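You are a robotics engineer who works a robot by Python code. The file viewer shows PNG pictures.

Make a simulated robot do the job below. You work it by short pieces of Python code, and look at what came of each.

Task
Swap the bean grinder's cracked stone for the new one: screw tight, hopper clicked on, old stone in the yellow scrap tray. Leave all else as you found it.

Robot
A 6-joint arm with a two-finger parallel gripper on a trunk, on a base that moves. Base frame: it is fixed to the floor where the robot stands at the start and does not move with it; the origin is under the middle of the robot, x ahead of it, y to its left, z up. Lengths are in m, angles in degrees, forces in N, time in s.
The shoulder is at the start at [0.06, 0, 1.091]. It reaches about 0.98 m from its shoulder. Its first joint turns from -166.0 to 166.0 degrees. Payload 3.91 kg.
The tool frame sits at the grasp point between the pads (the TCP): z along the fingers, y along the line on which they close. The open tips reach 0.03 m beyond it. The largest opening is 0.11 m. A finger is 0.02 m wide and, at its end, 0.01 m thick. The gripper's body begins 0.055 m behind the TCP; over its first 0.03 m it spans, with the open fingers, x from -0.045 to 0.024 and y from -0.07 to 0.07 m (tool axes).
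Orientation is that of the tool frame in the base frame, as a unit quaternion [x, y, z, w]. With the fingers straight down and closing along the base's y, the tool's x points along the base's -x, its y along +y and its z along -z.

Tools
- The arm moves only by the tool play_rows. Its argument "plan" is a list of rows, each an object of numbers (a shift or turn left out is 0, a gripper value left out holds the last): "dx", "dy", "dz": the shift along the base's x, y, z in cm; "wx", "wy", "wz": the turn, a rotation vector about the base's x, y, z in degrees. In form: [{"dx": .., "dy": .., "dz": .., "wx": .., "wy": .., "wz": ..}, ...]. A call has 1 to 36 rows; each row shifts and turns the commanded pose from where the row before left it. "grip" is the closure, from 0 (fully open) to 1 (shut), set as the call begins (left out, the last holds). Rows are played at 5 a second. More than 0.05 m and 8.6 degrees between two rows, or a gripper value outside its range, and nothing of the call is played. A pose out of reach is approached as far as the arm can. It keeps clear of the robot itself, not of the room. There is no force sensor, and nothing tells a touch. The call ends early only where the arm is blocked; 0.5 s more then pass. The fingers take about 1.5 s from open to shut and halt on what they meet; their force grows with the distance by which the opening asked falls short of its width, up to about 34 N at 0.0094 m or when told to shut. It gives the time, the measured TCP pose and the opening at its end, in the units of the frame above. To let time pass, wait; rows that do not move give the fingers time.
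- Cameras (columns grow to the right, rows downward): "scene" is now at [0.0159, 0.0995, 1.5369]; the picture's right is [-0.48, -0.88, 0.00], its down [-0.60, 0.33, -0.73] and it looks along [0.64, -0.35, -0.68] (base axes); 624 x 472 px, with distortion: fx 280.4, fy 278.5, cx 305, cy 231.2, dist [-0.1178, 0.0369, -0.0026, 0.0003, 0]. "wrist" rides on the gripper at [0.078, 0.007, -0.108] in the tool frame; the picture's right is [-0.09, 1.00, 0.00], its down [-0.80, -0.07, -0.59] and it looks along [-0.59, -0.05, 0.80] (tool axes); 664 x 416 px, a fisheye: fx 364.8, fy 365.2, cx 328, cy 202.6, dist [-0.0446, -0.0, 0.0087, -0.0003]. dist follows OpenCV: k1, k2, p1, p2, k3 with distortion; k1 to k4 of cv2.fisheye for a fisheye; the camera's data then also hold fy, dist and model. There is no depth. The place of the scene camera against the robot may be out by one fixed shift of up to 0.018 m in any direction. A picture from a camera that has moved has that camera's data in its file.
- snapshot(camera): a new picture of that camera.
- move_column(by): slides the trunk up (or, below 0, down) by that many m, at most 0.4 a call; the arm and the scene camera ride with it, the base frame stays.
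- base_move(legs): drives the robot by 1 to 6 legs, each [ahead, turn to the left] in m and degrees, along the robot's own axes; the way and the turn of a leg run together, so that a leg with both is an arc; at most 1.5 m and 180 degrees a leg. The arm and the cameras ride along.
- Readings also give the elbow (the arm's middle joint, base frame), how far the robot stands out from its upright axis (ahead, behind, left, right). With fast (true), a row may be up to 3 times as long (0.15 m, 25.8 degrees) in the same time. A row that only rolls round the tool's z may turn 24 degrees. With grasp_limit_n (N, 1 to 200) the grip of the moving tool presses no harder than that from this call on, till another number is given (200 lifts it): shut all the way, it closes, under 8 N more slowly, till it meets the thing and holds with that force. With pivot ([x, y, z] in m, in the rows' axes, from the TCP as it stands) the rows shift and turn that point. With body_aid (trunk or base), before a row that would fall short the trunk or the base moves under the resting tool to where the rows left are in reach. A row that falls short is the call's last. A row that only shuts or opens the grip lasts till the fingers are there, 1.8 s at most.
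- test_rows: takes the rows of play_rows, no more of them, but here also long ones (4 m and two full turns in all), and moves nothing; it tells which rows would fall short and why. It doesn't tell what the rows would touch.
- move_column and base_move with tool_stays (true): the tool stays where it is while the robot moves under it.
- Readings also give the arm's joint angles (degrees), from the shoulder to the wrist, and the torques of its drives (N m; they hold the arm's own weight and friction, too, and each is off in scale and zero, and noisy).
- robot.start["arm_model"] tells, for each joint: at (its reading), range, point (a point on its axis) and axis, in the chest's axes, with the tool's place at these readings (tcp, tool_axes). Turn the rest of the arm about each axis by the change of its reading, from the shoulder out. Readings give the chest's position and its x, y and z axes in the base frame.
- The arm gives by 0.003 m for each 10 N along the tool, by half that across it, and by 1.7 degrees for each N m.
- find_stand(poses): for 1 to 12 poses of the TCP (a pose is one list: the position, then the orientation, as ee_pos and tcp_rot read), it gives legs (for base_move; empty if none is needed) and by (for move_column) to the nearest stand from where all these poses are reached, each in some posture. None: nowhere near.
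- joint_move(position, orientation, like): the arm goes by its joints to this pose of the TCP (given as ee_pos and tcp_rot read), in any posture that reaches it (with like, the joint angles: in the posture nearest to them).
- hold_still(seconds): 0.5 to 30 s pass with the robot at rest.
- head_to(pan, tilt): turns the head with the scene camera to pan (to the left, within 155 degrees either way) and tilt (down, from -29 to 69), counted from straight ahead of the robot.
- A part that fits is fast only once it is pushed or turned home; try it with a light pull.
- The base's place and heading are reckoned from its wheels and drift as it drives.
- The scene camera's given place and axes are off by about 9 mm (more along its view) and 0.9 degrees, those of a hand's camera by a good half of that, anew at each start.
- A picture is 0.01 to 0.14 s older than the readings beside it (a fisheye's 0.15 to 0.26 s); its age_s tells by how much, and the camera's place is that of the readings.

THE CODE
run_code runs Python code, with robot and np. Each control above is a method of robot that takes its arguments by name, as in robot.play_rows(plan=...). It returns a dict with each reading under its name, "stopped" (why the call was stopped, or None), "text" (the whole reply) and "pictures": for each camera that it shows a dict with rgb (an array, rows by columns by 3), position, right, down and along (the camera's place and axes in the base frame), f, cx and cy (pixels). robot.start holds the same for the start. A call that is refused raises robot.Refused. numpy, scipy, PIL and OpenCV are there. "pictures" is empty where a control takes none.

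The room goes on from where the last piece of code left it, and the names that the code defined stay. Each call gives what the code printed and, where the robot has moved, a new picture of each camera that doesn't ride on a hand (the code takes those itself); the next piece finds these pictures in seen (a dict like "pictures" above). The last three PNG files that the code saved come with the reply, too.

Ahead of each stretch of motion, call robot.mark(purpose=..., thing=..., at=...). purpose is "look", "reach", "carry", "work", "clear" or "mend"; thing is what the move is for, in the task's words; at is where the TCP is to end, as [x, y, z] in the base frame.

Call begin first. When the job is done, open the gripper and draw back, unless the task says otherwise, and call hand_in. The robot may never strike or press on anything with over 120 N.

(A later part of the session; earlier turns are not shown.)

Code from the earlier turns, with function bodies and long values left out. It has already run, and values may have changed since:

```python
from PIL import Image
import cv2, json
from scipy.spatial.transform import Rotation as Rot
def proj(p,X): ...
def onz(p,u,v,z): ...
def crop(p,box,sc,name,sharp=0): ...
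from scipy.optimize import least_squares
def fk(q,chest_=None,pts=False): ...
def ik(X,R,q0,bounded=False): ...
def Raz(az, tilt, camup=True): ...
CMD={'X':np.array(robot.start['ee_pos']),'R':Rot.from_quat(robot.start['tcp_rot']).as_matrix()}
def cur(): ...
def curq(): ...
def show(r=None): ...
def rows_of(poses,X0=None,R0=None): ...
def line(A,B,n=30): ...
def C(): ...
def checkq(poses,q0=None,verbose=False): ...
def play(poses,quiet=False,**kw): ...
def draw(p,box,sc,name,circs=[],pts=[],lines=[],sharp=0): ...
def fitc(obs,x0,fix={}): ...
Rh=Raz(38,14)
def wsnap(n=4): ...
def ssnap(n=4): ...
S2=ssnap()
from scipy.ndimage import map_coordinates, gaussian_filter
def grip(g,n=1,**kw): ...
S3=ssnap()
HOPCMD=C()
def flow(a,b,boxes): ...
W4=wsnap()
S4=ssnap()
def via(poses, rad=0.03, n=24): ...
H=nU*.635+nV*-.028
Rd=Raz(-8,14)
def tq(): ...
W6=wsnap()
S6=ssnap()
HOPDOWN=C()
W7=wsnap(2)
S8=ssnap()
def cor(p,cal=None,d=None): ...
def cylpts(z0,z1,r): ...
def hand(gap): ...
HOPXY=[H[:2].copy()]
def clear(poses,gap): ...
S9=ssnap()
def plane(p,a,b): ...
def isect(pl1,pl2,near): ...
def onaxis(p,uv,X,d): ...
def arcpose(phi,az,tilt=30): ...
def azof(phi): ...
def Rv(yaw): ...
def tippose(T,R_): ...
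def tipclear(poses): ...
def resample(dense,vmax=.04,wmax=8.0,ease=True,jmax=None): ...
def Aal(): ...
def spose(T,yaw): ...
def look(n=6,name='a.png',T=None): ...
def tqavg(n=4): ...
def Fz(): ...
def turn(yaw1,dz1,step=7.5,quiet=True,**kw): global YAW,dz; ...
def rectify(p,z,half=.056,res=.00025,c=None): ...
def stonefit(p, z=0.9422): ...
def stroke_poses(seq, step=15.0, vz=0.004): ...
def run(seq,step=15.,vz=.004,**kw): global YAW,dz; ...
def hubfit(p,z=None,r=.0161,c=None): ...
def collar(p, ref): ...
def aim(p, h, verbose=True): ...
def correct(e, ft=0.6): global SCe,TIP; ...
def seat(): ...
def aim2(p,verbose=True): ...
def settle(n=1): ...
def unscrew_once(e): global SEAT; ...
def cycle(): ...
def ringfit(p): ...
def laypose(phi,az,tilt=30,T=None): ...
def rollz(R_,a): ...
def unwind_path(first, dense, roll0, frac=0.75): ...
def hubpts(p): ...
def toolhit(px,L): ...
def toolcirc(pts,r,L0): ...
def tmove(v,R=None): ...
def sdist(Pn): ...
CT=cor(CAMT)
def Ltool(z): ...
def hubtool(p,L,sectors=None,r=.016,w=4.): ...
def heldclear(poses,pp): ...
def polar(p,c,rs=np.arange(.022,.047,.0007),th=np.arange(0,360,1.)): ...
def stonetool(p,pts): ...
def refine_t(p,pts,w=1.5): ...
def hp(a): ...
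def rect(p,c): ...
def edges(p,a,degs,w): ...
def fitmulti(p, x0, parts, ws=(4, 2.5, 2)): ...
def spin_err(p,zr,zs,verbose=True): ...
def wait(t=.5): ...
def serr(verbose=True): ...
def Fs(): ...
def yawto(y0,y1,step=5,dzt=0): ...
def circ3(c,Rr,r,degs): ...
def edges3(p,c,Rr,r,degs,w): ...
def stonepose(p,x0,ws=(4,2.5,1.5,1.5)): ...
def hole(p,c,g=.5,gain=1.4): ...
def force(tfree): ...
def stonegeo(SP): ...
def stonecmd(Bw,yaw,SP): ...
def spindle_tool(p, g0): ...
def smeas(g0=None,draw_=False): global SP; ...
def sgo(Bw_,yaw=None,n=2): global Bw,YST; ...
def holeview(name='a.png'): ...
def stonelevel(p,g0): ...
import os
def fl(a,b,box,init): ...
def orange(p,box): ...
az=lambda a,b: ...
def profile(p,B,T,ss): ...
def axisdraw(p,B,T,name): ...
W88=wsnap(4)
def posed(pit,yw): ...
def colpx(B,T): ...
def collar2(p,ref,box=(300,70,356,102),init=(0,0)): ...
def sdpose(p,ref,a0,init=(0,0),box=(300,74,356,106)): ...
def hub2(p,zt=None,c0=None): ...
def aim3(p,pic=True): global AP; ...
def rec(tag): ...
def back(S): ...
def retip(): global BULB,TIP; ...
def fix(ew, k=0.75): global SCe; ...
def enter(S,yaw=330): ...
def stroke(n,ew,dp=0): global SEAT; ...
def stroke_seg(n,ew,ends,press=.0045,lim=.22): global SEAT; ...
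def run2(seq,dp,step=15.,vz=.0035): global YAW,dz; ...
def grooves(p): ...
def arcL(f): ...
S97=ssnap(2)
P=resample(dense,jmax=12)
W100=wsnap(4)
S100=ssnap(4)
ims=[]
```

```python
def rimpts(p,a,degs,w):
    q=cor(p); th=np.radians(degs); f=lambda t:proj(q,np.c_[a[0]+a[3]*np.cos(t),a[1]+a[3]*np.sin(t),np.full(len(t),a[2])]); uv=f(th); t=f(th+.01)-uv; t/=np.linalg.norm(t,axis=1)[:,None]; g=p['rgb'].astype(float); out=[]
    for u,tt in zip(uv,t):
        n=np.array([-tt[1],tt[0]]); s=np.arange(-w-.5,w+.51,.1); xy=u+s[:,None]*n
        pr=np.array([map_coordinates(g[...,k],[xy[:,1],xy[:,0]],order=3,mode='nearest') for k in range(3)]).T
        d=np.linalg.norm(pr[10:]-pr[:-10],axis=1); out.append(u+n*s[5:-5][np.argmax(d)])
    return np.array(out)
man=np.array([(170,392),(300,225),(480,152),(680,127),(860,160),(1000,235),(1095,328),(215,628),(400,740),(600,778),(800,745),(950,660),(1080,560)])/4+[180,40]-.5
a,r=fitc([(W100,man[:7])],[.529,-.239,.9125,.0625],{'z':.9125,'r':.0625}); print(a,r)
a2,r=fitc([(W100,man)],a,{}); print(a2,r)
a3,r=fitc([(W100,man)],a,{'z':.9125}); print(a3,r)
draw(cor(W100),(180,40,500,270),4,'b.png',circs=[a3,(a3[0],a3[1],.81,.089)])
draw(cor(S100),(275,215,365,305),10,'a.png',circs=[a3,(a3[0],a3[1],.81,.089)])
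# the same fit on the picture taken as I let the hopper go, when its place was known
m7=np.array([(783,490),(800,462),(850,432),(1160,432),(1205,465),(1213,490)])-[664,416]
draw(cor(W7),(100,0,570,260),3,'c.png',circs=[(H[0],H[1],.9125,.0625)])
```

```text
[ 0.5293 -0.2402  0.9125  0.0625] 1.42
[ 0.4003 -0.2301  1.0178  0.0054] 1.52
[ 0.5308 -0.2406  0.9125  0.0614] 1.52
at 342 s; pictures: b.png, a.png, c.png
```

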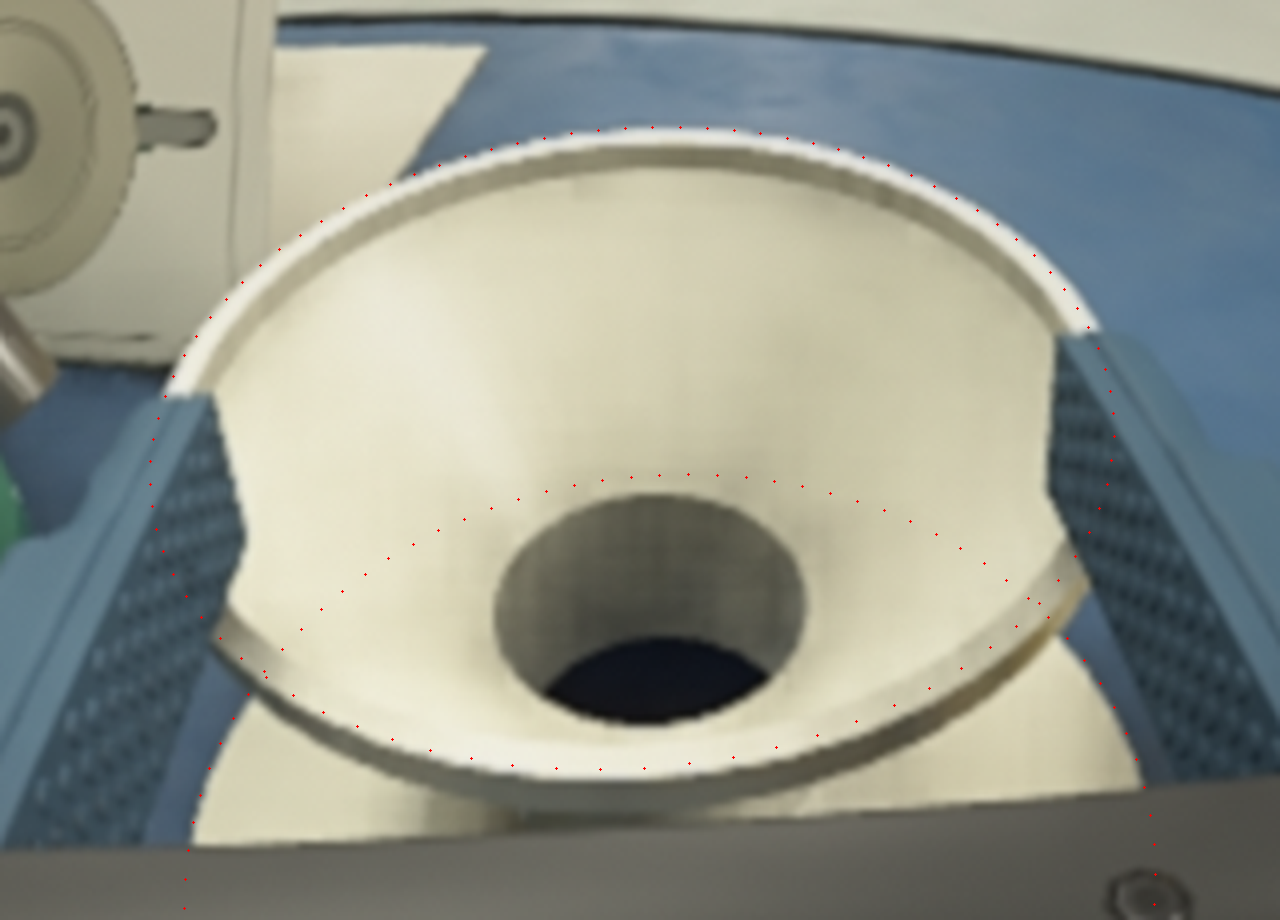

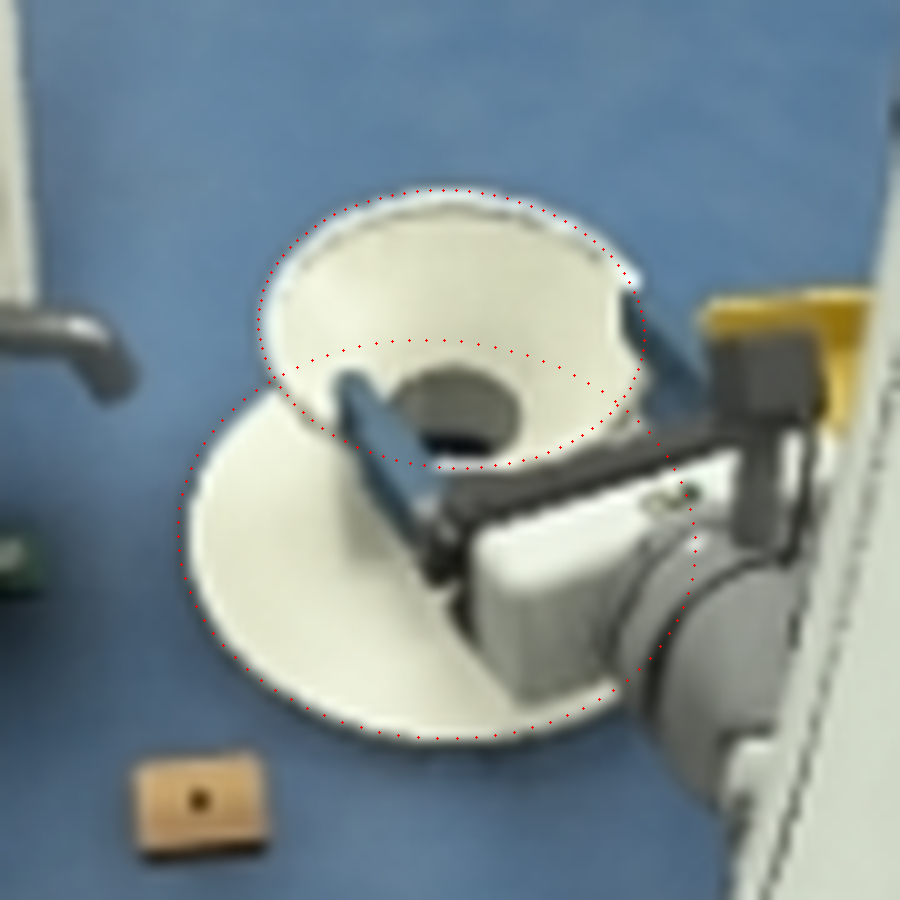

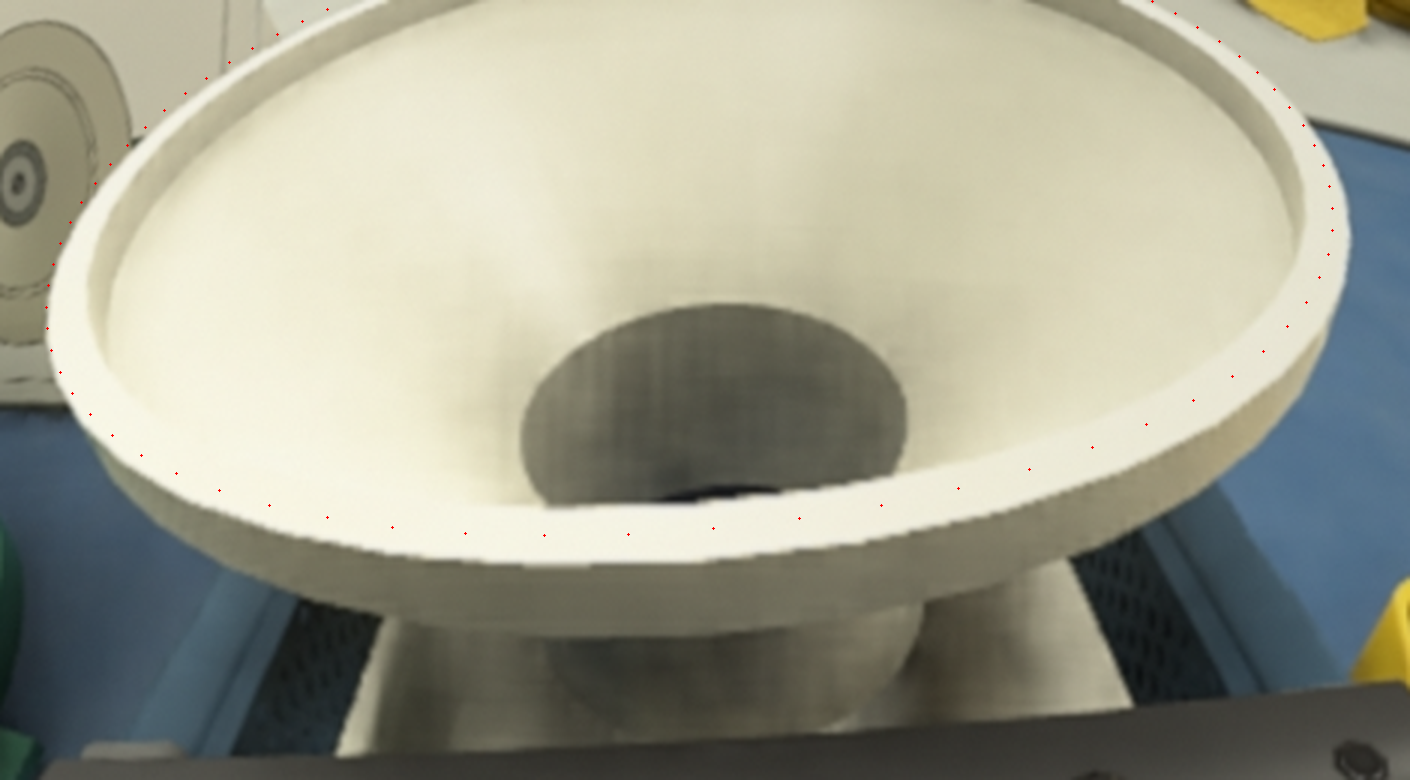

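```python
H2=np.array([.530,-.2408]); HOPXY[0]=H2
GH=np.r_[H2+(HOPDOWN[0][:2]-H[:2]),.8548]; print(GH)
X0,R0=cur(); hz=Raz(-8,0)[:,2]
N1=(X0+[0,0,.009]-hz*.006,R0); N2=(np.r_[GH[:2]-hz[:2]*.088,.93],Rd); N3=(GH-Rd[:,2]*.09,Rd); N4=(GH-Rd[:,2]*.025,Rd)
dense=via([C(),N1,N2,N3,N4],[.004,.015,.015],n=30)
P=resample(dense,vmax=.02); Q=checkq(P)
def hopdist(Pn,hxy,z0):
    # z0: height of the funnel's top
    r=np.hypot(Pn[:,0]-hxy[0],Pn[:,1]-hxy[1]); z=Pn[:,2]-z0
    prof=np.array([(0,0),(.0625,0),(.0625,-.007),(.0265,-.042),(.0265,-.073),(.089,-.1),(.089,-.112)]); pts=np.vstack([np.linspace(a,b,30) for a,b in zip(prof[:-1],prof[1:])])
    return np.min(np.hypot(r[:,None]-pts[:,0],z[:,None]-pts[:,1]),1)
for (X,R),q in zip(P,Q): print(np.round(X,3),np.round(q),{n:round(float(hopdist(pp@R.T+X,H2,.9115).min()),4) for n,pp in hand(.1).items()})
clear(P,.1); print(robot.test_rows(plan=rows_of(P))['text'][:600])
```

```text
[ 0.5165 -0.2389  0.8548]
n 11 joint margin -0.5 ik err 0.0 max step [2.2 3.6 2.4 2.1 2.1 2.2] end [ 41.4  56.7 135.6 147.7  86.3  -6.7]
[ 0.473 -0.237  0.934] [ 45.  44. 142. 142.  82.  -4.] {'fing': 0.006, 'palm': 0.0549, 'wrist': 0.1116, 'cam': 0.1262}
[ 0.463 -0.235  0.936] [ 46.  44. 144. 142.  83.  -5.] {'fing': 0.0082, 'palm': 0.0656, 'wrist': 0.1222, 'cam': 0.1344}
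[ 0.445 -0.231  0.933] [ 47.  44. 146. 141.  84.  -7.] {'fing': 0.0146, 'palm': 0.0821, 'wrist': 0.1398, 'cam': 0.1437}
[ 0.431 -0.227  0.924] [ 49.  46. 147. 140.  86.  -9.] {'fing': 0.0245, 'palm': 0.0942, 'wrist': 0.1534, 'cam': 0.1483}
[ 0.43  -0.227  0.906] [ 49.  50. 146. 140.  88. -11.] {'fing': 0.0233, 'palm': 0.0914, 'wrist': 0.149, 'cam': 0.139}
[ 0.43  -0.227  0.888] [ 49.  53. 145. 141.  90. -12.] {'fing': 0.0269, 'palm': 0.0869, 'wrist': 0.1419, 'cam': 0.1296}
[ 0.44  -0.228  0.874] [ 47.  56. 143. 142.  90. -11.] {'fing': 0.0302, 'palm': 0.0733, 'wrist': 0.1279, 'cam': 0.1144}
[ 0.458 -0.231  0.87 ] [ 45.  56. 140. 144.  89. -10.] {'fing': 0.025, 'palm': 0.0557, 'wrist': 0.11, 'cam': 0.0965}
[ 0.475 -0.233  0.865] [ 43.  56. 138. 146.  88.  -8.] {'fing': 0.0213, 'palm': 0.0386, 'wrist': 0.0919, 'cam': 0.0788}
[ 0.486 -0.235  0.862] [ 42.  56. 136. 147.  87.  -7.] {'fing': 0.0168, 'palm': 0.0282, 'wrist': 0.0802, 'cam': 0.0673}
[ 0.493 -0.236  0.861] [ 41.  57. 136. 148.  86.  -7.] {'fing': 0.0148, 'palm': 0.0231, 'wrist': 0.0738, 'cam': 0.0612}
{'table': (0.0315, 'palm', 10), 'grinder': (0.0999, 'fing', 10), 'hopper': (-0.002, 'fing', 10), 'card': (0.1673, 'fing', 10), 'spout': (0.0525, 'fing', 10)}
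would fall short: row 4 (row 4: joint 3 at its end (1 is at the shoulder); short by 0.01 m and 0.0 degrees; another posture of the arm reaches the last pose; with body_aid the robot looks for a place from which the rows are in reach)
at 342 s; pictures: scene
```

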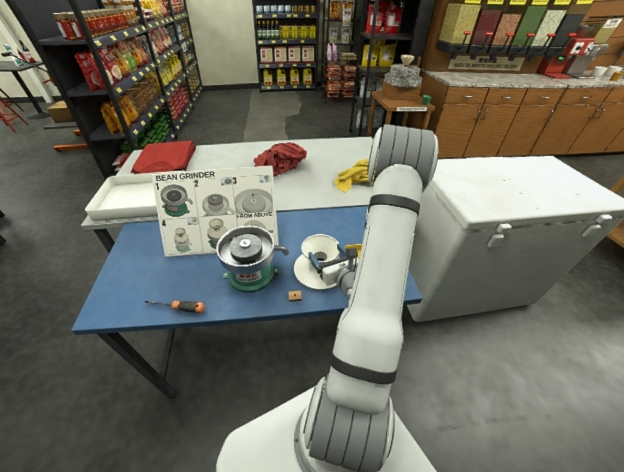

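```python
Rg=Raz(0,14); hz=Raz(0,0)[:,2]
off=Rd.T@(np.r_[H[:2],.8554]-HOPDOWN[0]); print(off)
GH=np.r_[H2,.8548]-Rg@off; print(GH)
N1=(X0+[0,0,.009]-hz*.006,R0); N2=(np.r_[GH[:2]-hz[:2]*.079,.928],Raz(-1,15)); N3=(GH-Rg[:,2]*.08,Rg); N4=(GH-Rg[:,2]*.022,Rg)
dense=via([C(),N1,N2,N3,N4],[.004,.012,.015],n=30)
P=resample(dense,vmax=.02); Q=checkq(P)
print([round(float(hopdist(hand(.1)['fing']@R.T+X,H2,.9115).min()),4) for X,R in P])
t=robot.test_rows(plan=rows_of(P))['text']; print(t[:300])
if 'every row' in t:
    robot.mark(purpose='mend',thing='hopper',at=list(GH))
    play(P+[P[-1]]*2,grip=.1)
    W101=wsnap(4); S101=ssnap(4)
    draw(cor(W101),(100,0,570,260),3,'c.png',circs=[(H2[0],H2[1],.9115,.0625)])
```

```text
[ 0.0033 -0.      0.0132]
[ 0.5164 -0.2408  0.8548]
n 10 joint margin 4.0 ik err 0.0 max step [4.  3.7 2.2 6.8 1.6 1.7] end [ 45.5  56.5 132.1 135.7  82.1  -6.1]
[0.0062, 0.007, 0.0132, 0.0158, 0.0171, 0.0268, 0.0245, 0.0203, 0.0159, 0.0139]
every row is in reach
t 344.9 stop None X [ 0.4945 -0.2395  0.8626] err mm [-0.6  1.3  2.5] rot err [ 0.16  0.54 -0.02] gap 0.0992 
  q [45.4, 55.8, 0.0, 132.6, 135.7, 81.4, -5.8] tq [-0.19, -22.38, 0.38, 0.17, -0.13, 1.13, 0.05] chest z 1.0918
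at 345 s; pictures: scene, c.png
```

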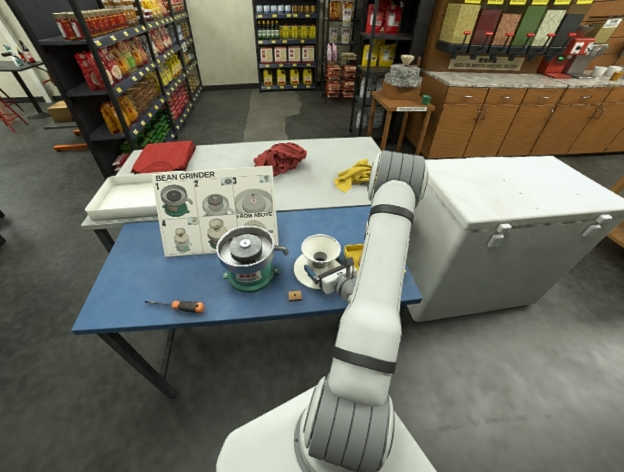

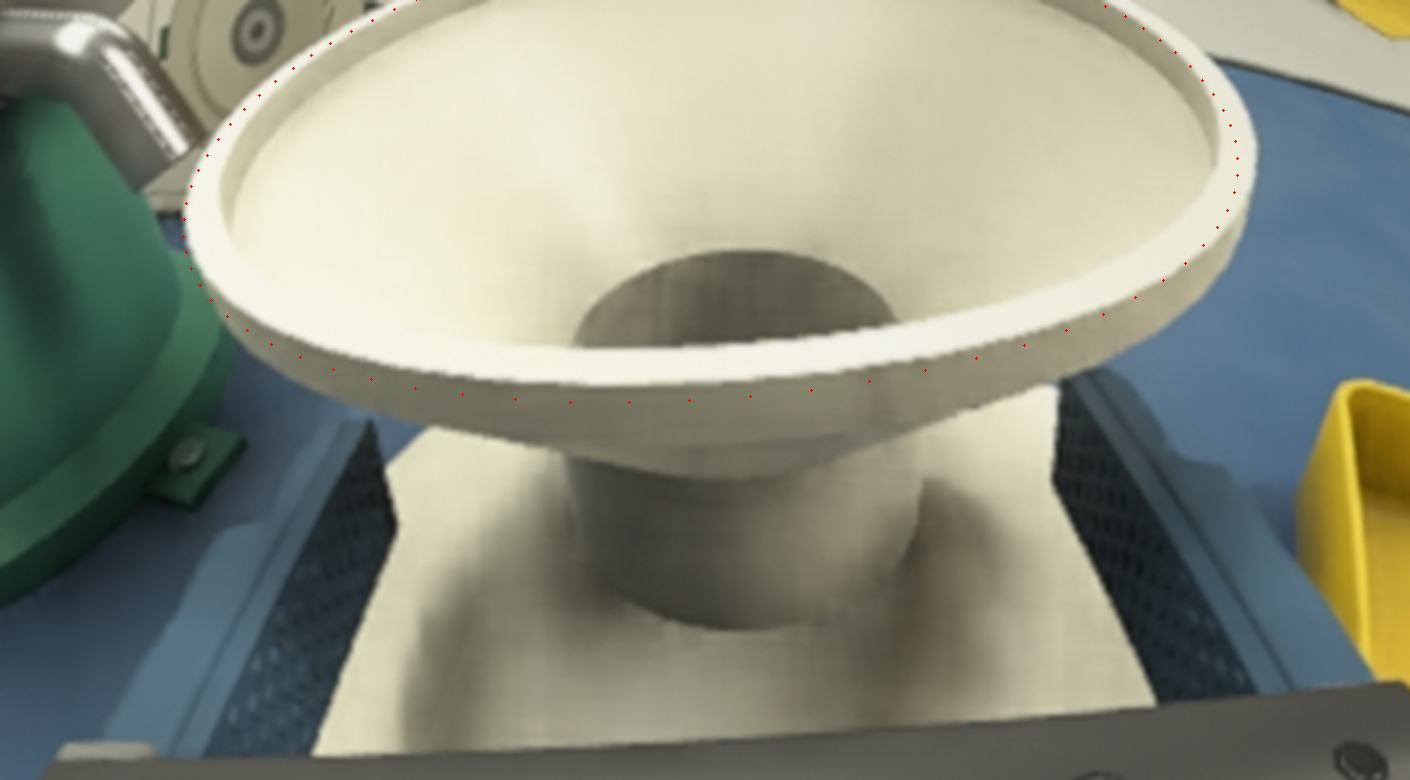

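```python
def hopfit(p,c0=None,free=False):
    R=p['Rt']; Rr=R.T@Raz(np.degrees(np.arctan2(R[1,2],R[0,2])),0)[:,[2,1,0]]@np.diag([1,-1,1.])   # columns: ahead, left, up (tool axes)
    x=(R.T@(np.r_[H2,.9125]-p['X'])) if c0 is None else c0.copy(); v=np.zeros(2)
    for w_ in (7,4,2.5,2):
        Rk=Rr@Rot.from_rotvec([v[0],v[1],0]).as_matrix()
        dg=np.arange(0,360,3.); uv=proj(CT,circ3(x,Rk,.0625,dg)); dg=dg[uv[:,1]>5]
        # outer edge of the rim's bright top: the steepest fall of brightness going outward
        g=p['rgb'].astype(float); uv=proj(CT,circ3(x,Rk,.0625,dg)); n=proj(CT,circ3(x,Rk,.0625,dg+.5))-uv; n=np.c_[-n[:,1],n[:,0]]/np.linalg.norm(n,axis=1)[:,None]
        n*=np.sign(((uv-uv.mean(0))*n).sum(1))[:,None]; s=np.arange(-w_-.5,w_+.51,.1); E_=[]
        for u,nn in zip(uv,n):
            xy=u+s[:,None]*nn; pr=map_coordinates(g.mean(2),[xy[:,1],xy[:,0]],order=3,mode='nearest'); E_.append(u+nn*s[5:-5][np.argmax(pr[:-10]-pr[10:])])
        E_=np.array(E_)
        f=lambda z:((proj(CT,circ3(z[:3],Rr@Rot.from_rotvec([z[3],z[4],0] if free else [0,0,0.]).as_matrix(),.0625,dg))-E_)*n).sum(1)
        so=least_squares(f,np.r_[x,v] if free else x,x_scale=[.002]*3+[.02]*(2*free),loss='cauchy',f_scale=.5); x=so.x[:3]; v=so.x[3:] if free else v
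    return x,np.round(np.degrees(v),2),round(float(np.median(np.abs(so.fun))),2)
c7=W7['Rt'].T@(np.r_[H[:2],.911]-W7['X'])
for nm in ('W3a','W3','W4','W5','W6','W7'):
    p=globals()[nm]; x,v,m=hopfit(p,c7); print(nm,np.round(x*1000,1),m,np.round(p['X']+p['Rt']@x,4),hopfit(p,x,True)[1])
x101,v,m=hopfit(W101); print(np.round(x101*1000,1),m,W101['X']+W101['Rt']@x101,CMD['X']+CMD['R']@x101,hopfit(W101,x101,True)[1])
```

```text
W3a [57.4 -0.3 -1.2] 0.2 [ 0.6238 -0.0243  1.0499] [-0.08  0.09]
W3 [58.  -0.3 -2. ] 0.3 [ 0.6244 -0.0258  1.0535] [-0.14  0.17]
W4 [57.9 -0.3 -2.1] 0.2 [ 0.6235 -0.0267  1.0599] [-0.05  0.1 ]
W5 [57.9 -0.4 -2.1] 0.28 [ 0.5784 -0.2594  0.9443] [0.14 0.06]
W6 [57.9 -0.3 -2. ] 0.21 [ 0.5779 -0.2577  0.9129] [-0.1   0.07]
W7 [59.3 -0.3 -2.4] 0.38 [ 0.5776 -0.2591  0.9132] [-0.15  0.15]
[58.5  2.9 21.7] 0.3 [ 0.5302 -0.2425  0.9138] [ 0.5303 -0.2437  0.9116] [-0.17  0.13]
at 345 s; pictures: none, as the robot has not moved
```

```python
G=tmove(x101-np.array([.0585,-.0003,-.002])); print(G[0])
robot.mark(purpose='reach',thing='hopper',at=list(G[0]))
P=resample(line(C(),G),vmax=.012); play(P+[G],grip=.3,quiet=True)
grip(1.0); wait(.5); show()
W102=wsnap(4); x102,v,m=hopfit(W102,c7); print(np.round(x102*1000,1),m,W102['X']+W102['Rt']@x102,hopfit(W102,x102,True)[1])
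Image.fromarray(np.vstack([W6['rgb'][:270],W102['rgb'][:270]])).resize((1328,1080),Image.LANCZOS).save('a.png')
```

```text
[ 0.5181 -0.244   0.8544]
t 347.1 stop None X [ 0.5172 -0.2421  0.8562] err mm [-0.9  1.9  1.8] rot err [0.25 0.54 0.05] gap 0.0535 
  q [42.9, 56.7, 0.0, 129.2, 137.9, 79.8, -3.8] tq [-0.55, -22.49, 0.47, -0.48, 0.24, 0.68, -0.04] chest z 1.0918
t 347.6 stop None X [ 0.5173 -0.2421  0.8562] err mm [-0.8  1.9  1.8] rot err [0.25 0.54 0.05] gap 0.0535 
  q [43.0, 56.7, 0.0, 129.2, 137.8, 79.9, -3.9] tq [-0.27, -22.27, 0.42, -0.19, 0.25, 0.49, 0.14] chest z 1.0918
[58.5 -0.4  0.4] 1.01 [ 0.5324 -0.242   0.9128] [-0.02  0.43]
at 348 s; pictures: scene, a.png
```

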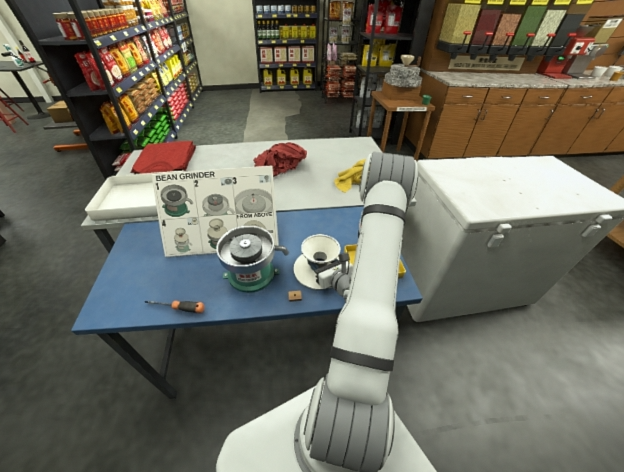

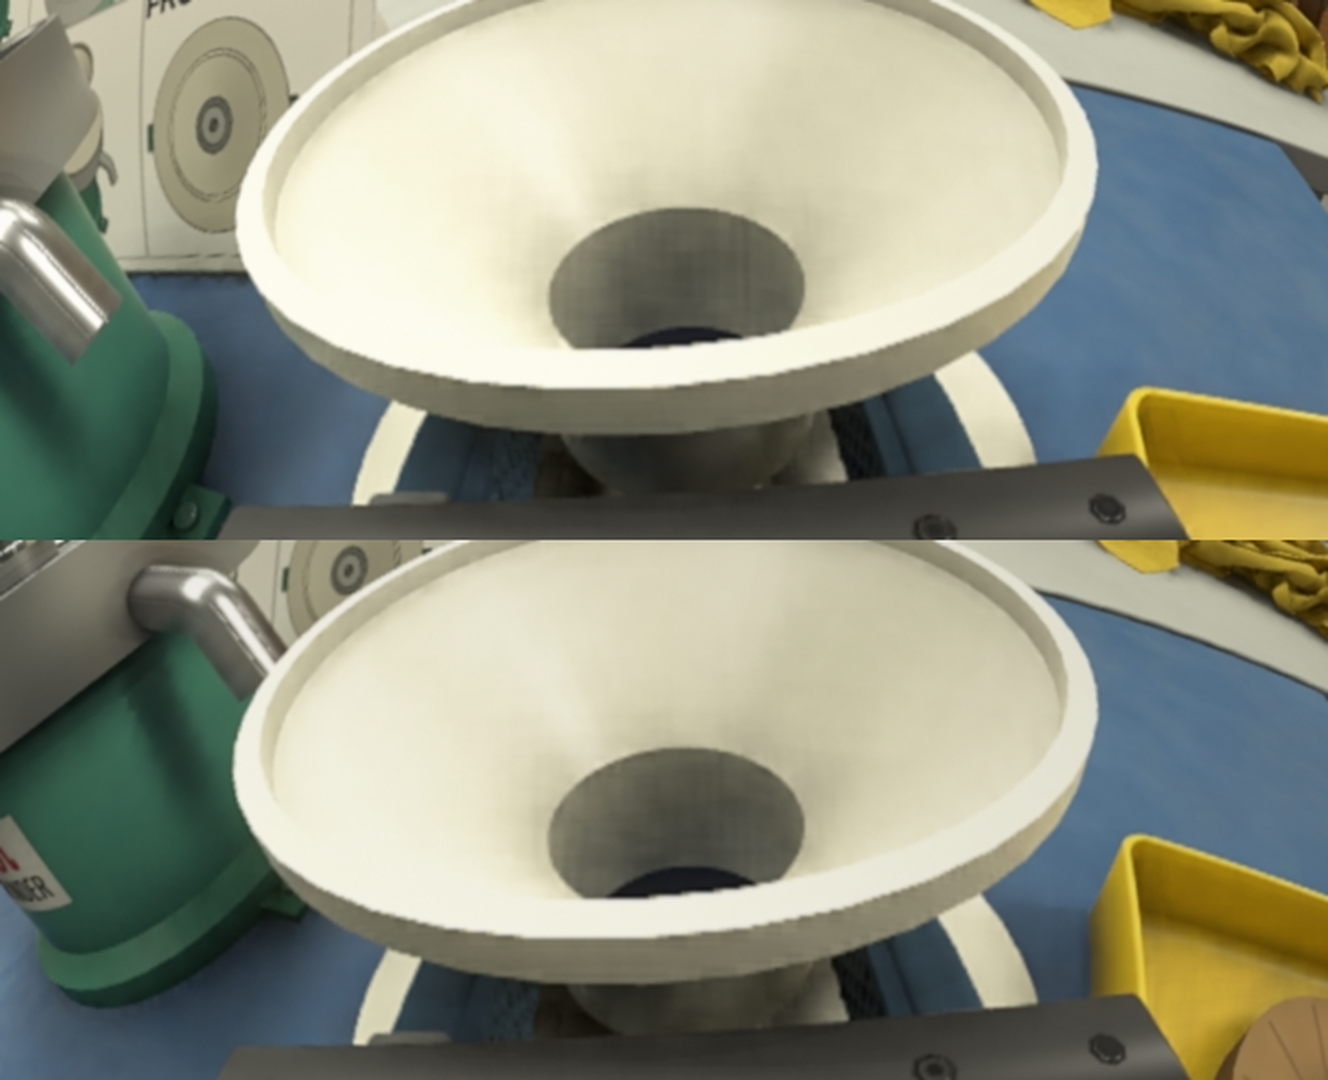

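```python
x102,v,m=hopfit(W102,np.array([.0575,-.0003,-.003])); print(np.round(x102*1000,1),m,hopfit(W102,x102,True)[1])
flow(W6,W102,{'throat':(265,95,410,165),'rimL':(125,60,170,140),'rimR':(500,20,545,120),'front':(250,170,420,212)})
X0,R0=C(); FT=HOPCMD[0]+Rh@np.array([.0574,-.0003,-.0012]); print('funnel top when mounted (cmd)',FT)
END=(FT-Rh@x102,Rh); print(END[0])
K1=(X0+[-.003,-.006,.03],R0); K2=(X0+[.004,-.004,.185],Raz(3,14)); K3=(END[0]+[0,0,.062],Rh); K4=(END[0]+[0,0,.02],Rh)
dense=via([C(),K1,K2,K3,K4],[.015,.05,.03],n=30)
P=resample(dense,vmax=.03,wmax=6,jmax=10); Q=checkq(P)
th=np.radians(np.arange(0,360,5)); HP_=np.vstack([np.c_[r*np.cos(th),r*np.sin(th),np.full(72,z)] for r,z in ((.089,-.1),(.084,-.1115),(.0625,0),(.04,-.1115),(0,-.1115))])
HT=x102+HP_@Rg
HOPXY[0]=None; clear(P,.053); heldclear(P[:-3],HT)
for (X,R),q in zip(P,Q): print(np.round(X,3),np.round(q),{o:round(float(d.min()),3) for o,d in sdist(HT@R.T+X).items()})
print(robot.test_rows(plan=rows_of(P))['text'][:300])
```

```text
[57.9 -0.6 -2.6] 0.29 [-0.05  0.26]
throat [-0.17 -0.05] 0.997
rimL [-1.57  2.79] 0.962
rimR [0.44 0.34] 0.83
front [-1.33  4.95] 0.993
funnel top when mounted (cmd) [ 0.623  -0.0253  1.0509]
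[ 0.6144 -0.0329  0.9941]
n 17 joint margin 12.4 ik err 0.0 max step [2.9 4.7 2.  2.6 2.7 3.7] end [ 21.3  35.2 124.3 114.5  66.4  19.2]
{'table': (0.0349, 'palm', 0), 'grinder': (0.0377, 'palm', 16), 'card': (0.1591, 'fing', 0), 'spout': (0.0507, 'palm', 16)}
held {'table': (0.0105, 0), 'grinder': (0.0431, 8), 'card': (0.0922, 0), 'spout': (0.0186, 3)}
[ 0.517 -0.246  0.864] [ 44.  56. 129. 137.  80.  -4.] {'table': 0.011, 'grinder': 0.071, 'card': 0.092, 'spout': 0.046}
[ 0.516 -0.249  0.883] [ 44.  53. 131. 136.  78.  -2.] {'table': 0.029, 'grinder': 0.078, 'card': 0.101, 'spout': 0.042}
[ 0.516 -0.25   0.912] [ 44.  48. 132. 135.  76.  -0.] {'table': 0.058, 'grinder': 0.075, 'card': 0.111, 'spout': 0.022}
[ 0.518 -0.249  0.94 ] [ 44.  43. 133. 134.  74.   2.] {'table': 0.087, 'grinder': 0.064, 'card': 0.12, 'spout': 0.019}
[ 0.519 -0.249  0.969] [ 44.  39. 134. 132.  71.   6.] {'table': 0.116, 'grinder': 0.062, 'card': 0.129, 'spout': 0.026}
[ 0.52  -0.248  0.998] [ 44.  34. 135. 131.  68.   9.] {'table': 0.144, 'grinder': 0.061, 'card': 0.139, 'spout': 0.041}
[ 0.525 -0.239  1.025] [ 44.  30. 135. 128.  66.  13.] {'table': 0.171, 'grinder': 0.06, 'card': 0.143, 'spout': 0.052}
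[ 0.535 -0.217  1.04 ] [ 41.  27. 134. 126.  65.  15.] {'table': 0.186, 'grinder': 0.05, 'card': 0.138, 'spout': 0.057}
[ 0.546 -0.191  1.044] [ 39.  27. 134. 124.  65.  16.] {'table': 0.19, 'grinder': 0.043, 'card': 0.129, 'spout': 0.056}
[ 0.558 -0.165  1.046] [ 36.  27. 133. 122.  65.  17.] {'table': 0.192, 'grinder': 0.045, 'card': 0.123, 'spout': 0.06}
[ 0.569 -0.138  1.048] [ 33.  27. 132. 120.  65.  19.] {'table': 0.194, 'grinder': 0.047, 'card': 0.12, 'spout': 0.061}
[ 0.581 -0.112  1.05 ] [ 30.  28. 130. 118.  64.  20.] {'table': 0.196, 'grinder': 0.049, 'card': 0.121, 'spout': 0.062}
[ 0.592 -0.085  1.052] [ 27.  28. 129. 116.  64.  21.] {'table': 0.198, 'grinder': 0.051, 'card': 0.122, 'spout': 0.065}
[ 0.603 -0.059  1.054] [ 24.  29. 127. 114.  64.  23.] {'table': 0.2, 'grinder': 0.053, 'card': 0.123, 'spout': 0.069}
[ 0.613 -0.036  1.042] [ 22.  31. 125. 113.  65.  23.] {'table': 0.189, 'grinder': 0.042, 'card': 0.117, 'spout': 0.055}
[ 0.614 -0.033  1.024] [ 21.  34. 124. 114.  66.  20.] {'table': 0.17, 'grinder': 0.023, 'card': 0.109, 'spout': 0.037}
[ 0.614 -0.033  1.014] [ 21.  35. 124. 114.  66.  19.] {'table': 0.16, 'grinder': 0.013, 'card': 0.104, 'spout': 0.027}
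every row is in reach
at 348 s; pictures: scene
```

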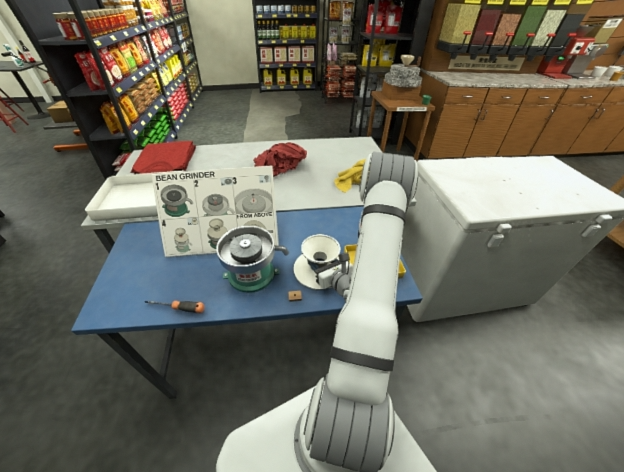

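```python
K4=(END[0]+[0,0,.012],Rh)
dense=via([C(),K1,K2,K3,K4],[.015,.05,.03],n=30); P=resample(dense,vmax=.03,wmax=6,jmax=10)
robot.mark(purpose='carry',thing='hopper',at=list(END[0]))
play(P+[P[-1]]*2); TH=tq().copy()
W103=wsnap(4); S103=ssnap(4)
x103,v,m=hopfit(W103,x102); print(np.round(x103*1000,1),m,W103['X']+W103['Rt']@x103,hopfit(W103,x103,True)[1])
Image.fromarray(np.vstack([W4['rgb'][:300],W103['rgb'][:300]])).resize((1328,1200),Image.LANCZOS).save('a.png')
ims=[]
for p in (S2,S3,S4,S103):
    crop(p,(205,190,295,300),5,'t1.png'); ims.append(np.array(Image.open('t1.png')))
Image.fromarray(np.hstack(ims)).save('b.png'); os.remove('t1.png')
for nm in ('S2','S3','S4'): print(nm); flow(globals()[nm],S103,{'funnel':(215,202,250,226),'lid':(214,240,232,268)})
```

```text
t 351.5 stop None X [ 0.6158 -0.0318  1.0078] err mm [1.4 1.1 1.7] rot err [-0.47  0.71  0.21] gap 0.0535 
  q [21.1, 35.7, 0.0, 124.0, 114.2, 65.7, 19.2] tq [-0.29, -22.32, 0.31, -4.54, 0.35, 1.28, 0.12] chest z 1.0918
[58.1 -0.6 -2.5] 0.5 [ 0.6253 -0.0237  1.0646] [-0.2   0.53]
S2
funnel [-1.12 -3.54] 0.964
lid [-1.51 -2.82] 0.975
S3
funnel [-1.14 -2.99] 0.966
lid [-1.27 -2.36] 0.985
S4
funnel [-1.51 -0.94] 0.979
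lid [-1.29 -0.99] 0.995
at 352 s; pictures: scene, a.png, b.png
```

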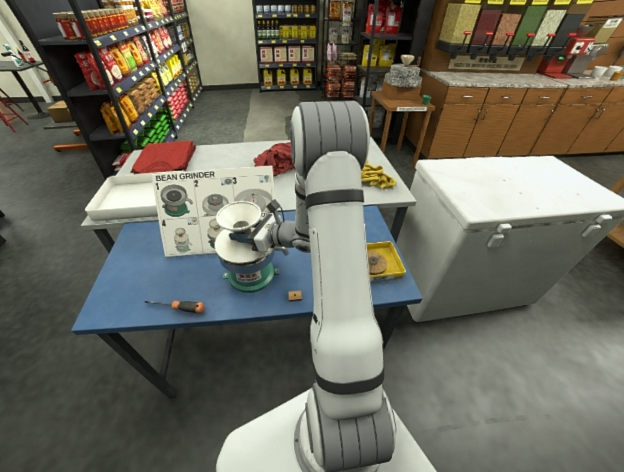

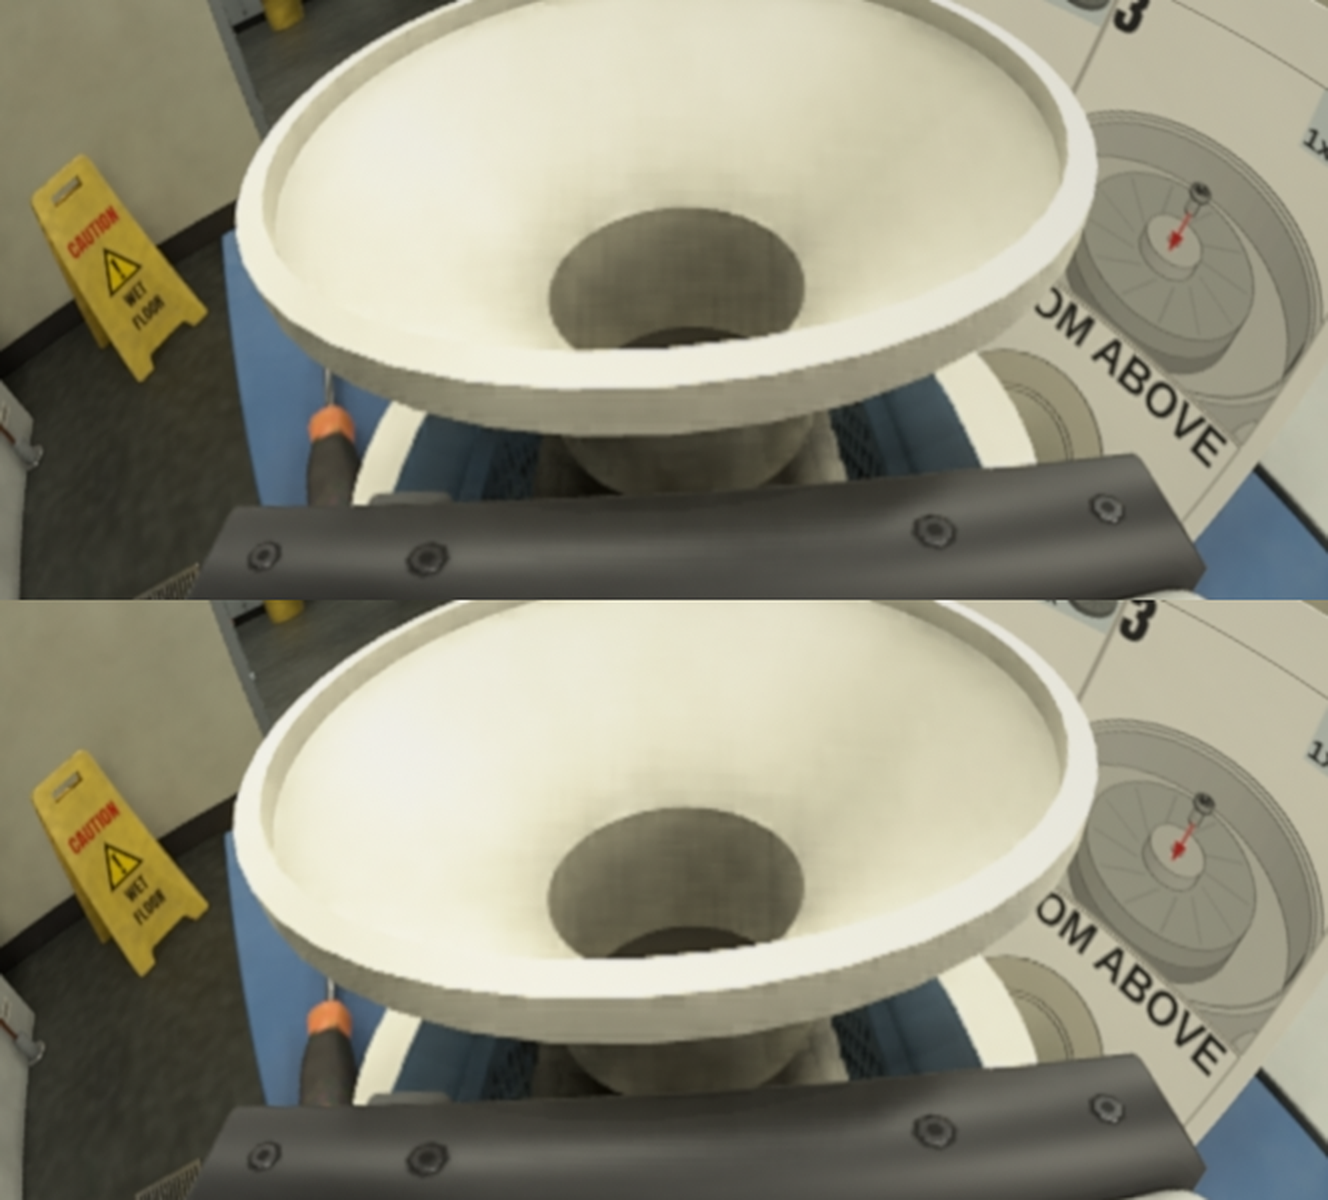

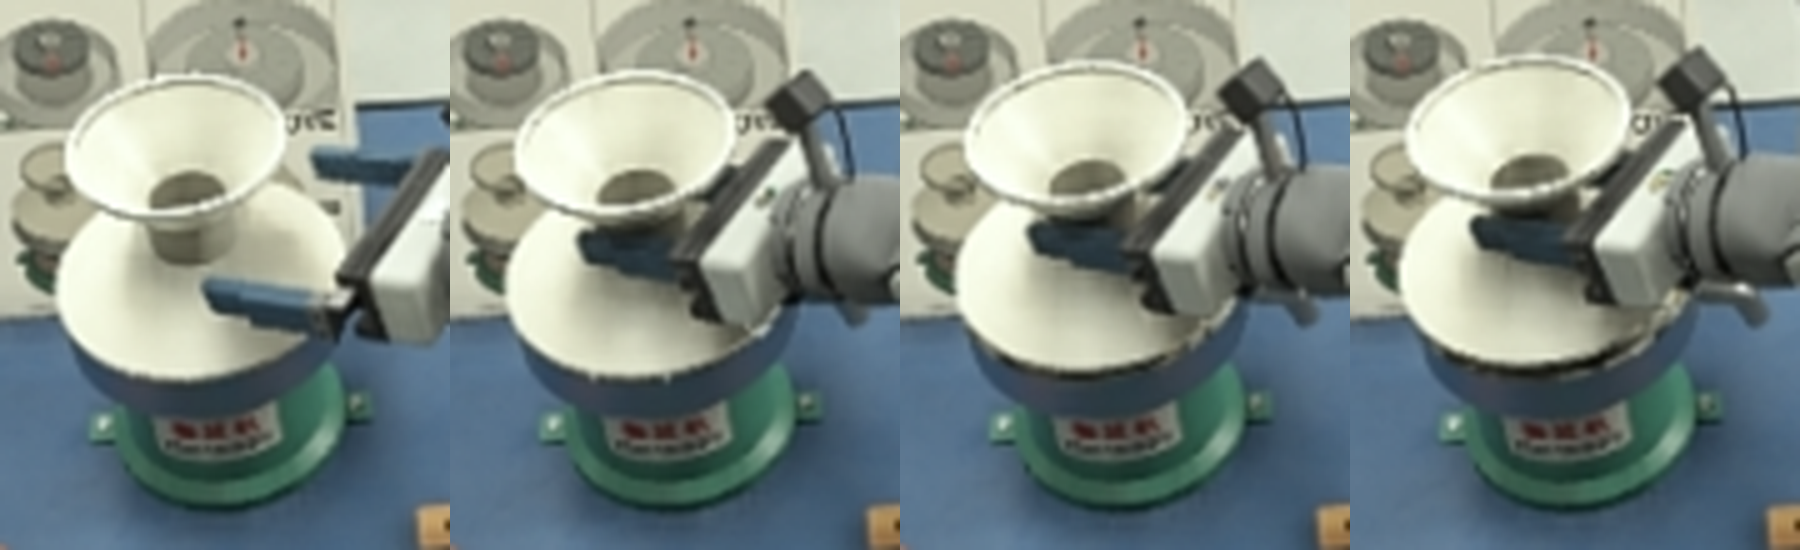

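```python
def hopoff(p,dzk,ref=S2):
    out=[]
    bg=fl(ref,p,(222,272,275,292),(0,0))[0]
    for box,P0 in (((215,202,250,226),np.array([.622,-.0,1.05])),((214,240,232,268),np.array([.60,.04,.948]))):
        f,c=fl(ref,p,box,(0,-dzk*250)); f=f-bg; q=cor(ref); u=proj(q,P0)[0]; out.append(onz(q,*(u+f),P0[2]+dzk)-P0)
        print(np.round(f,2),round(c,3),'offset mm',np.round(out[-1]*1000,1),'| px per mm up',np.round(proj(q,P0+[0,0,.001])[0]-u,3))
    print('bg',np.round(bg,2)); return out
hopoff(S3,.001);hopoff(S4,.009);hopoff(S103,.013)
flow(W4,W103,{'card':(545,60,660,230),'sign':(15,70,110,195),'three':(520,0,600,50)})
```

```text
[-0.08 -0.48] 0.98 offset mm [ 0.9 -0.3  1. ] | px per mm up [-0.06  -0.271]
[-0.28 -0.44] 0.991 offset mm [1.1 0.3 1. ] | px per mm up [-0.063 -0.227]
bg [0.05 0.03]
[-0.07 -2.34] 0.948 offset mm [-1.1 -1.   9. ] | px per mm up [-0.06  -0.271]
[-0.24 -1.81] 0.976 offset mm [-1.4 -0.6  9. ] | px per mm up [-0.063 -0.227]
bg [0.05 0.  ]
[-1.27 -3.63] 0.934 offset mm [ 0.9  1.  13. ] | px per mm up [-0.06  -0.271]
[-1.5  -2.92] 0.968 offset mm [ 0.6  1.8 13. ] | px per mm up [-0.063 -0.227]
bg [0.04 0.07]
card [0.7  4.25] 0.964
sign [ 0.48 -2.76] 0.998
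three [3.07 4.02] 0.996
at 352 s; pictures: none, as the robot has not moved
```

```python
def force2(tfree,off=np.array([-.003,0,.013])):
    q=curq(); X,R=fk(q); tip=X+R@off; J=[]
    for k in range(6):
        d=q.copy(); d[k]+=.01; X2,R2=fk(d); J.append((X2+R2@off-tip)/np.radians(.01))
    J=np.array(J); w=1/np.array([.35,.45,.4,.4,.4,.4]); return np.round(-np.linalg.lstsq(J*w[:,None],(tq()-tfree)*w,rcond=None)[0],1)
EX=END[0]+[-.0007,-.0012,0]
def hz_(d): return (EX+[0,0,d],Rh)
play([hz_(.0105),hz_(.008),hz_(.0055),hz_(.003),hz_(.001),hz_(.001),hz_(.001)]); print('F',force2(TH),np.round(tq()-TH,2))
W104=wsnap(4); S104=ssnap(4); x104,v,m=hopfit(W104,x103); print(np.round(x104*1000,1),m,W104['X']+W104['Rt']@x104,hopfit(W104,x104,True)[1])
hopoff(S104,.001)
def cmp(p):
    ims=[]
    for q in (S2,S3,p):
        crop(q,(205,190,295,300),6,'t1.png'); ims.append(np.array(Image.open('t1.png')))
    Image.fromarray(np.hstack(ims)).save('b.png'); os.remove('t1.png')
cmp(S104)
```

```text
t 353.0 stop None X [ 0.6132 -0.0319  0.9975] err mm [-0.5  2.2  2.4] rot err [-0.47  0.71  0.21] gap 0.0535 
  q [21.3, 37.1, 0.0, 124.0, 114.6, 66.4, 17.8] tq [-0.81, -21.99, 0.35, -3.72, 0.34, 1.3, 0.03] chest z 1.0918
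F [ 1.3 -0.9  0.4] [-0.52  0.33  0.82 -0.01  0.02 -0.09]
[58.1 -0.6 -2.5] 0.5 [ 0.6227 -0.0238  1.0543] [-0.2   0.53]
[-0.26 -0.68] 0.975 offset mm [ 1.9 -0.1  1. ] | px per mm up [-0.06  -0.271]
[-0.33 -0.42] 0.992 offset mm [1.1 0.4 1. ] | px per mm up [-0.063 -0.227]
bg [0.05 0.09]
at 353 s; pictures: scene, b.png
```

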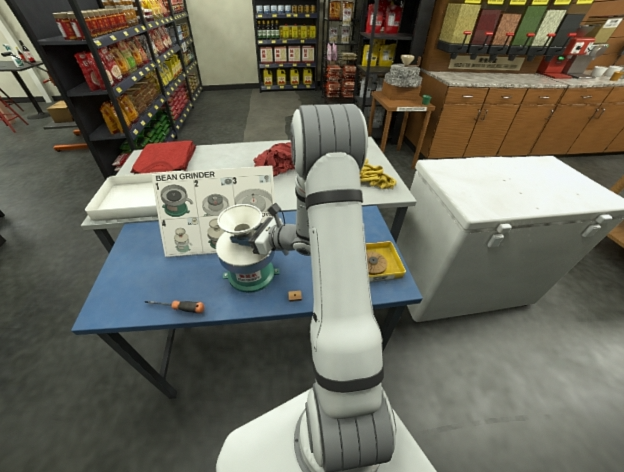

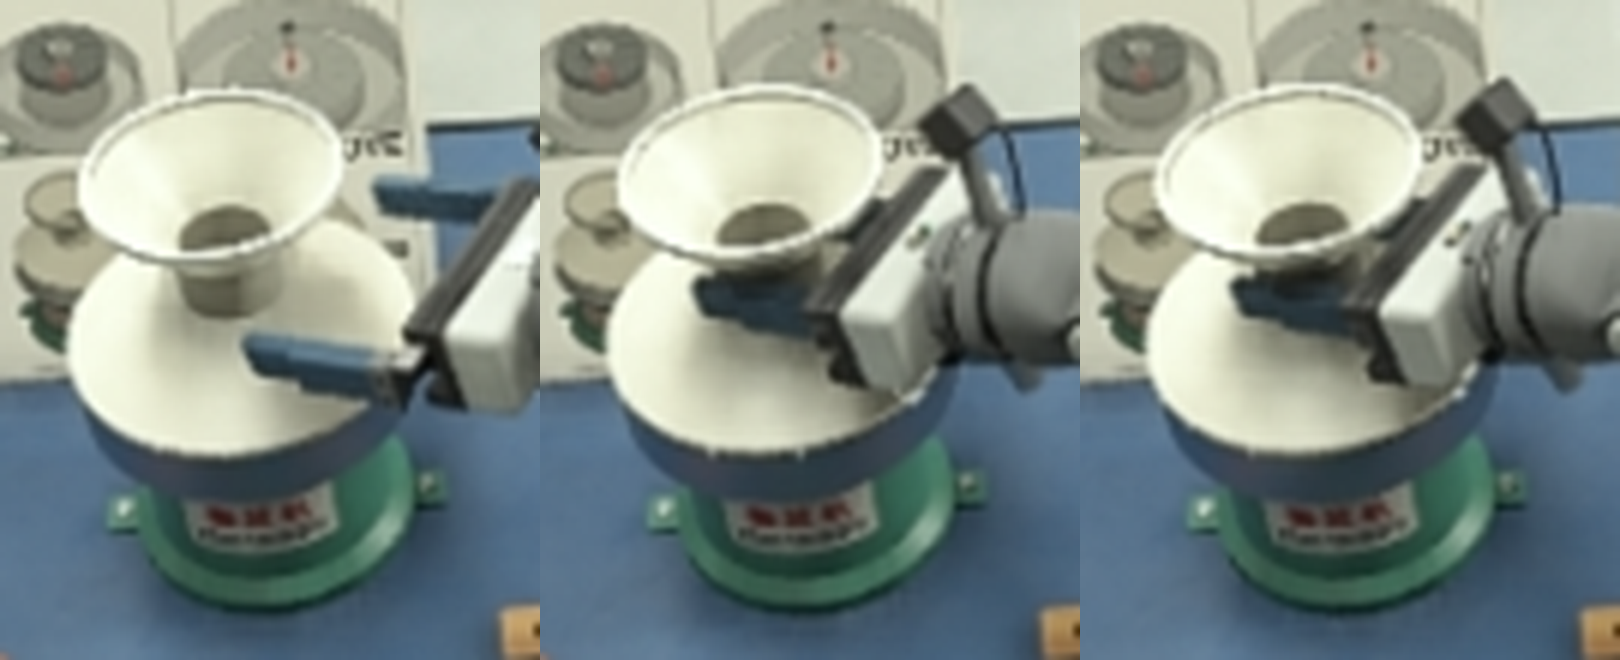

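```python
robot.mark(purpose='work',thing='hopper',at=list(EX+[0,0,-.002]))
TH=(TH+tq())/2
def hstep(d,n=2):
    play([hz_(d)]*n,quiet=True); X,R=cur(); s=ssnap(2); bg=fl(S2,s,(222,272,275,292),(0,0))[0]
    F=force2(TH); print('d',d,'z',round(X[2],4),'F',F,'rot',np.round(np.degrees(Rot.from_matrix(R@Rh.T).as_rotvec()),2),'funnel',np.round(fl(S2,s,(215,202,250,226),(0,0))[0]-bg,2),'lid',np.round(fl(S2,s,(214,240,232,268),(0,0))[0]-bg,2),'bg',np.round(bg,2)); return F
for d in (-.002,-.005,-.008):
    F=hstep(d)
    if abs(F[2])>35: break
W105=wsnap(4); S105=ssnap(4); x105,v,m=hopfit(W105,x103); print(np.round(x105*1000,1),m); cmp(S105)
```

```text
d -0.002 z 0.9949 F [4.5 0.2 2.3] rot [-0.32  0.5   0.1 ] funnel [-0.25  0.03] lid [-0.29  0.11] bg [0.04 0.09]
d -0.005 z 0.9936 F [ 3.5 -2.2  8.6] rot [-0.17  0.55  0.08] funnel [-0.05  0.  ] lid [-0.22 -0.04] bg [0.04 0.13]
d -0.008 z 0.9936 F [ 4.9 -1.7 16. ] rot [-0.17  0.55  0.08] funnel [0.03 0.09] lid [-0.15  0.04] bg [-0.02  0.08]
[57.9 -0.5 -2.6] 0.2
at 355 s; pictures: scene, b.png
```

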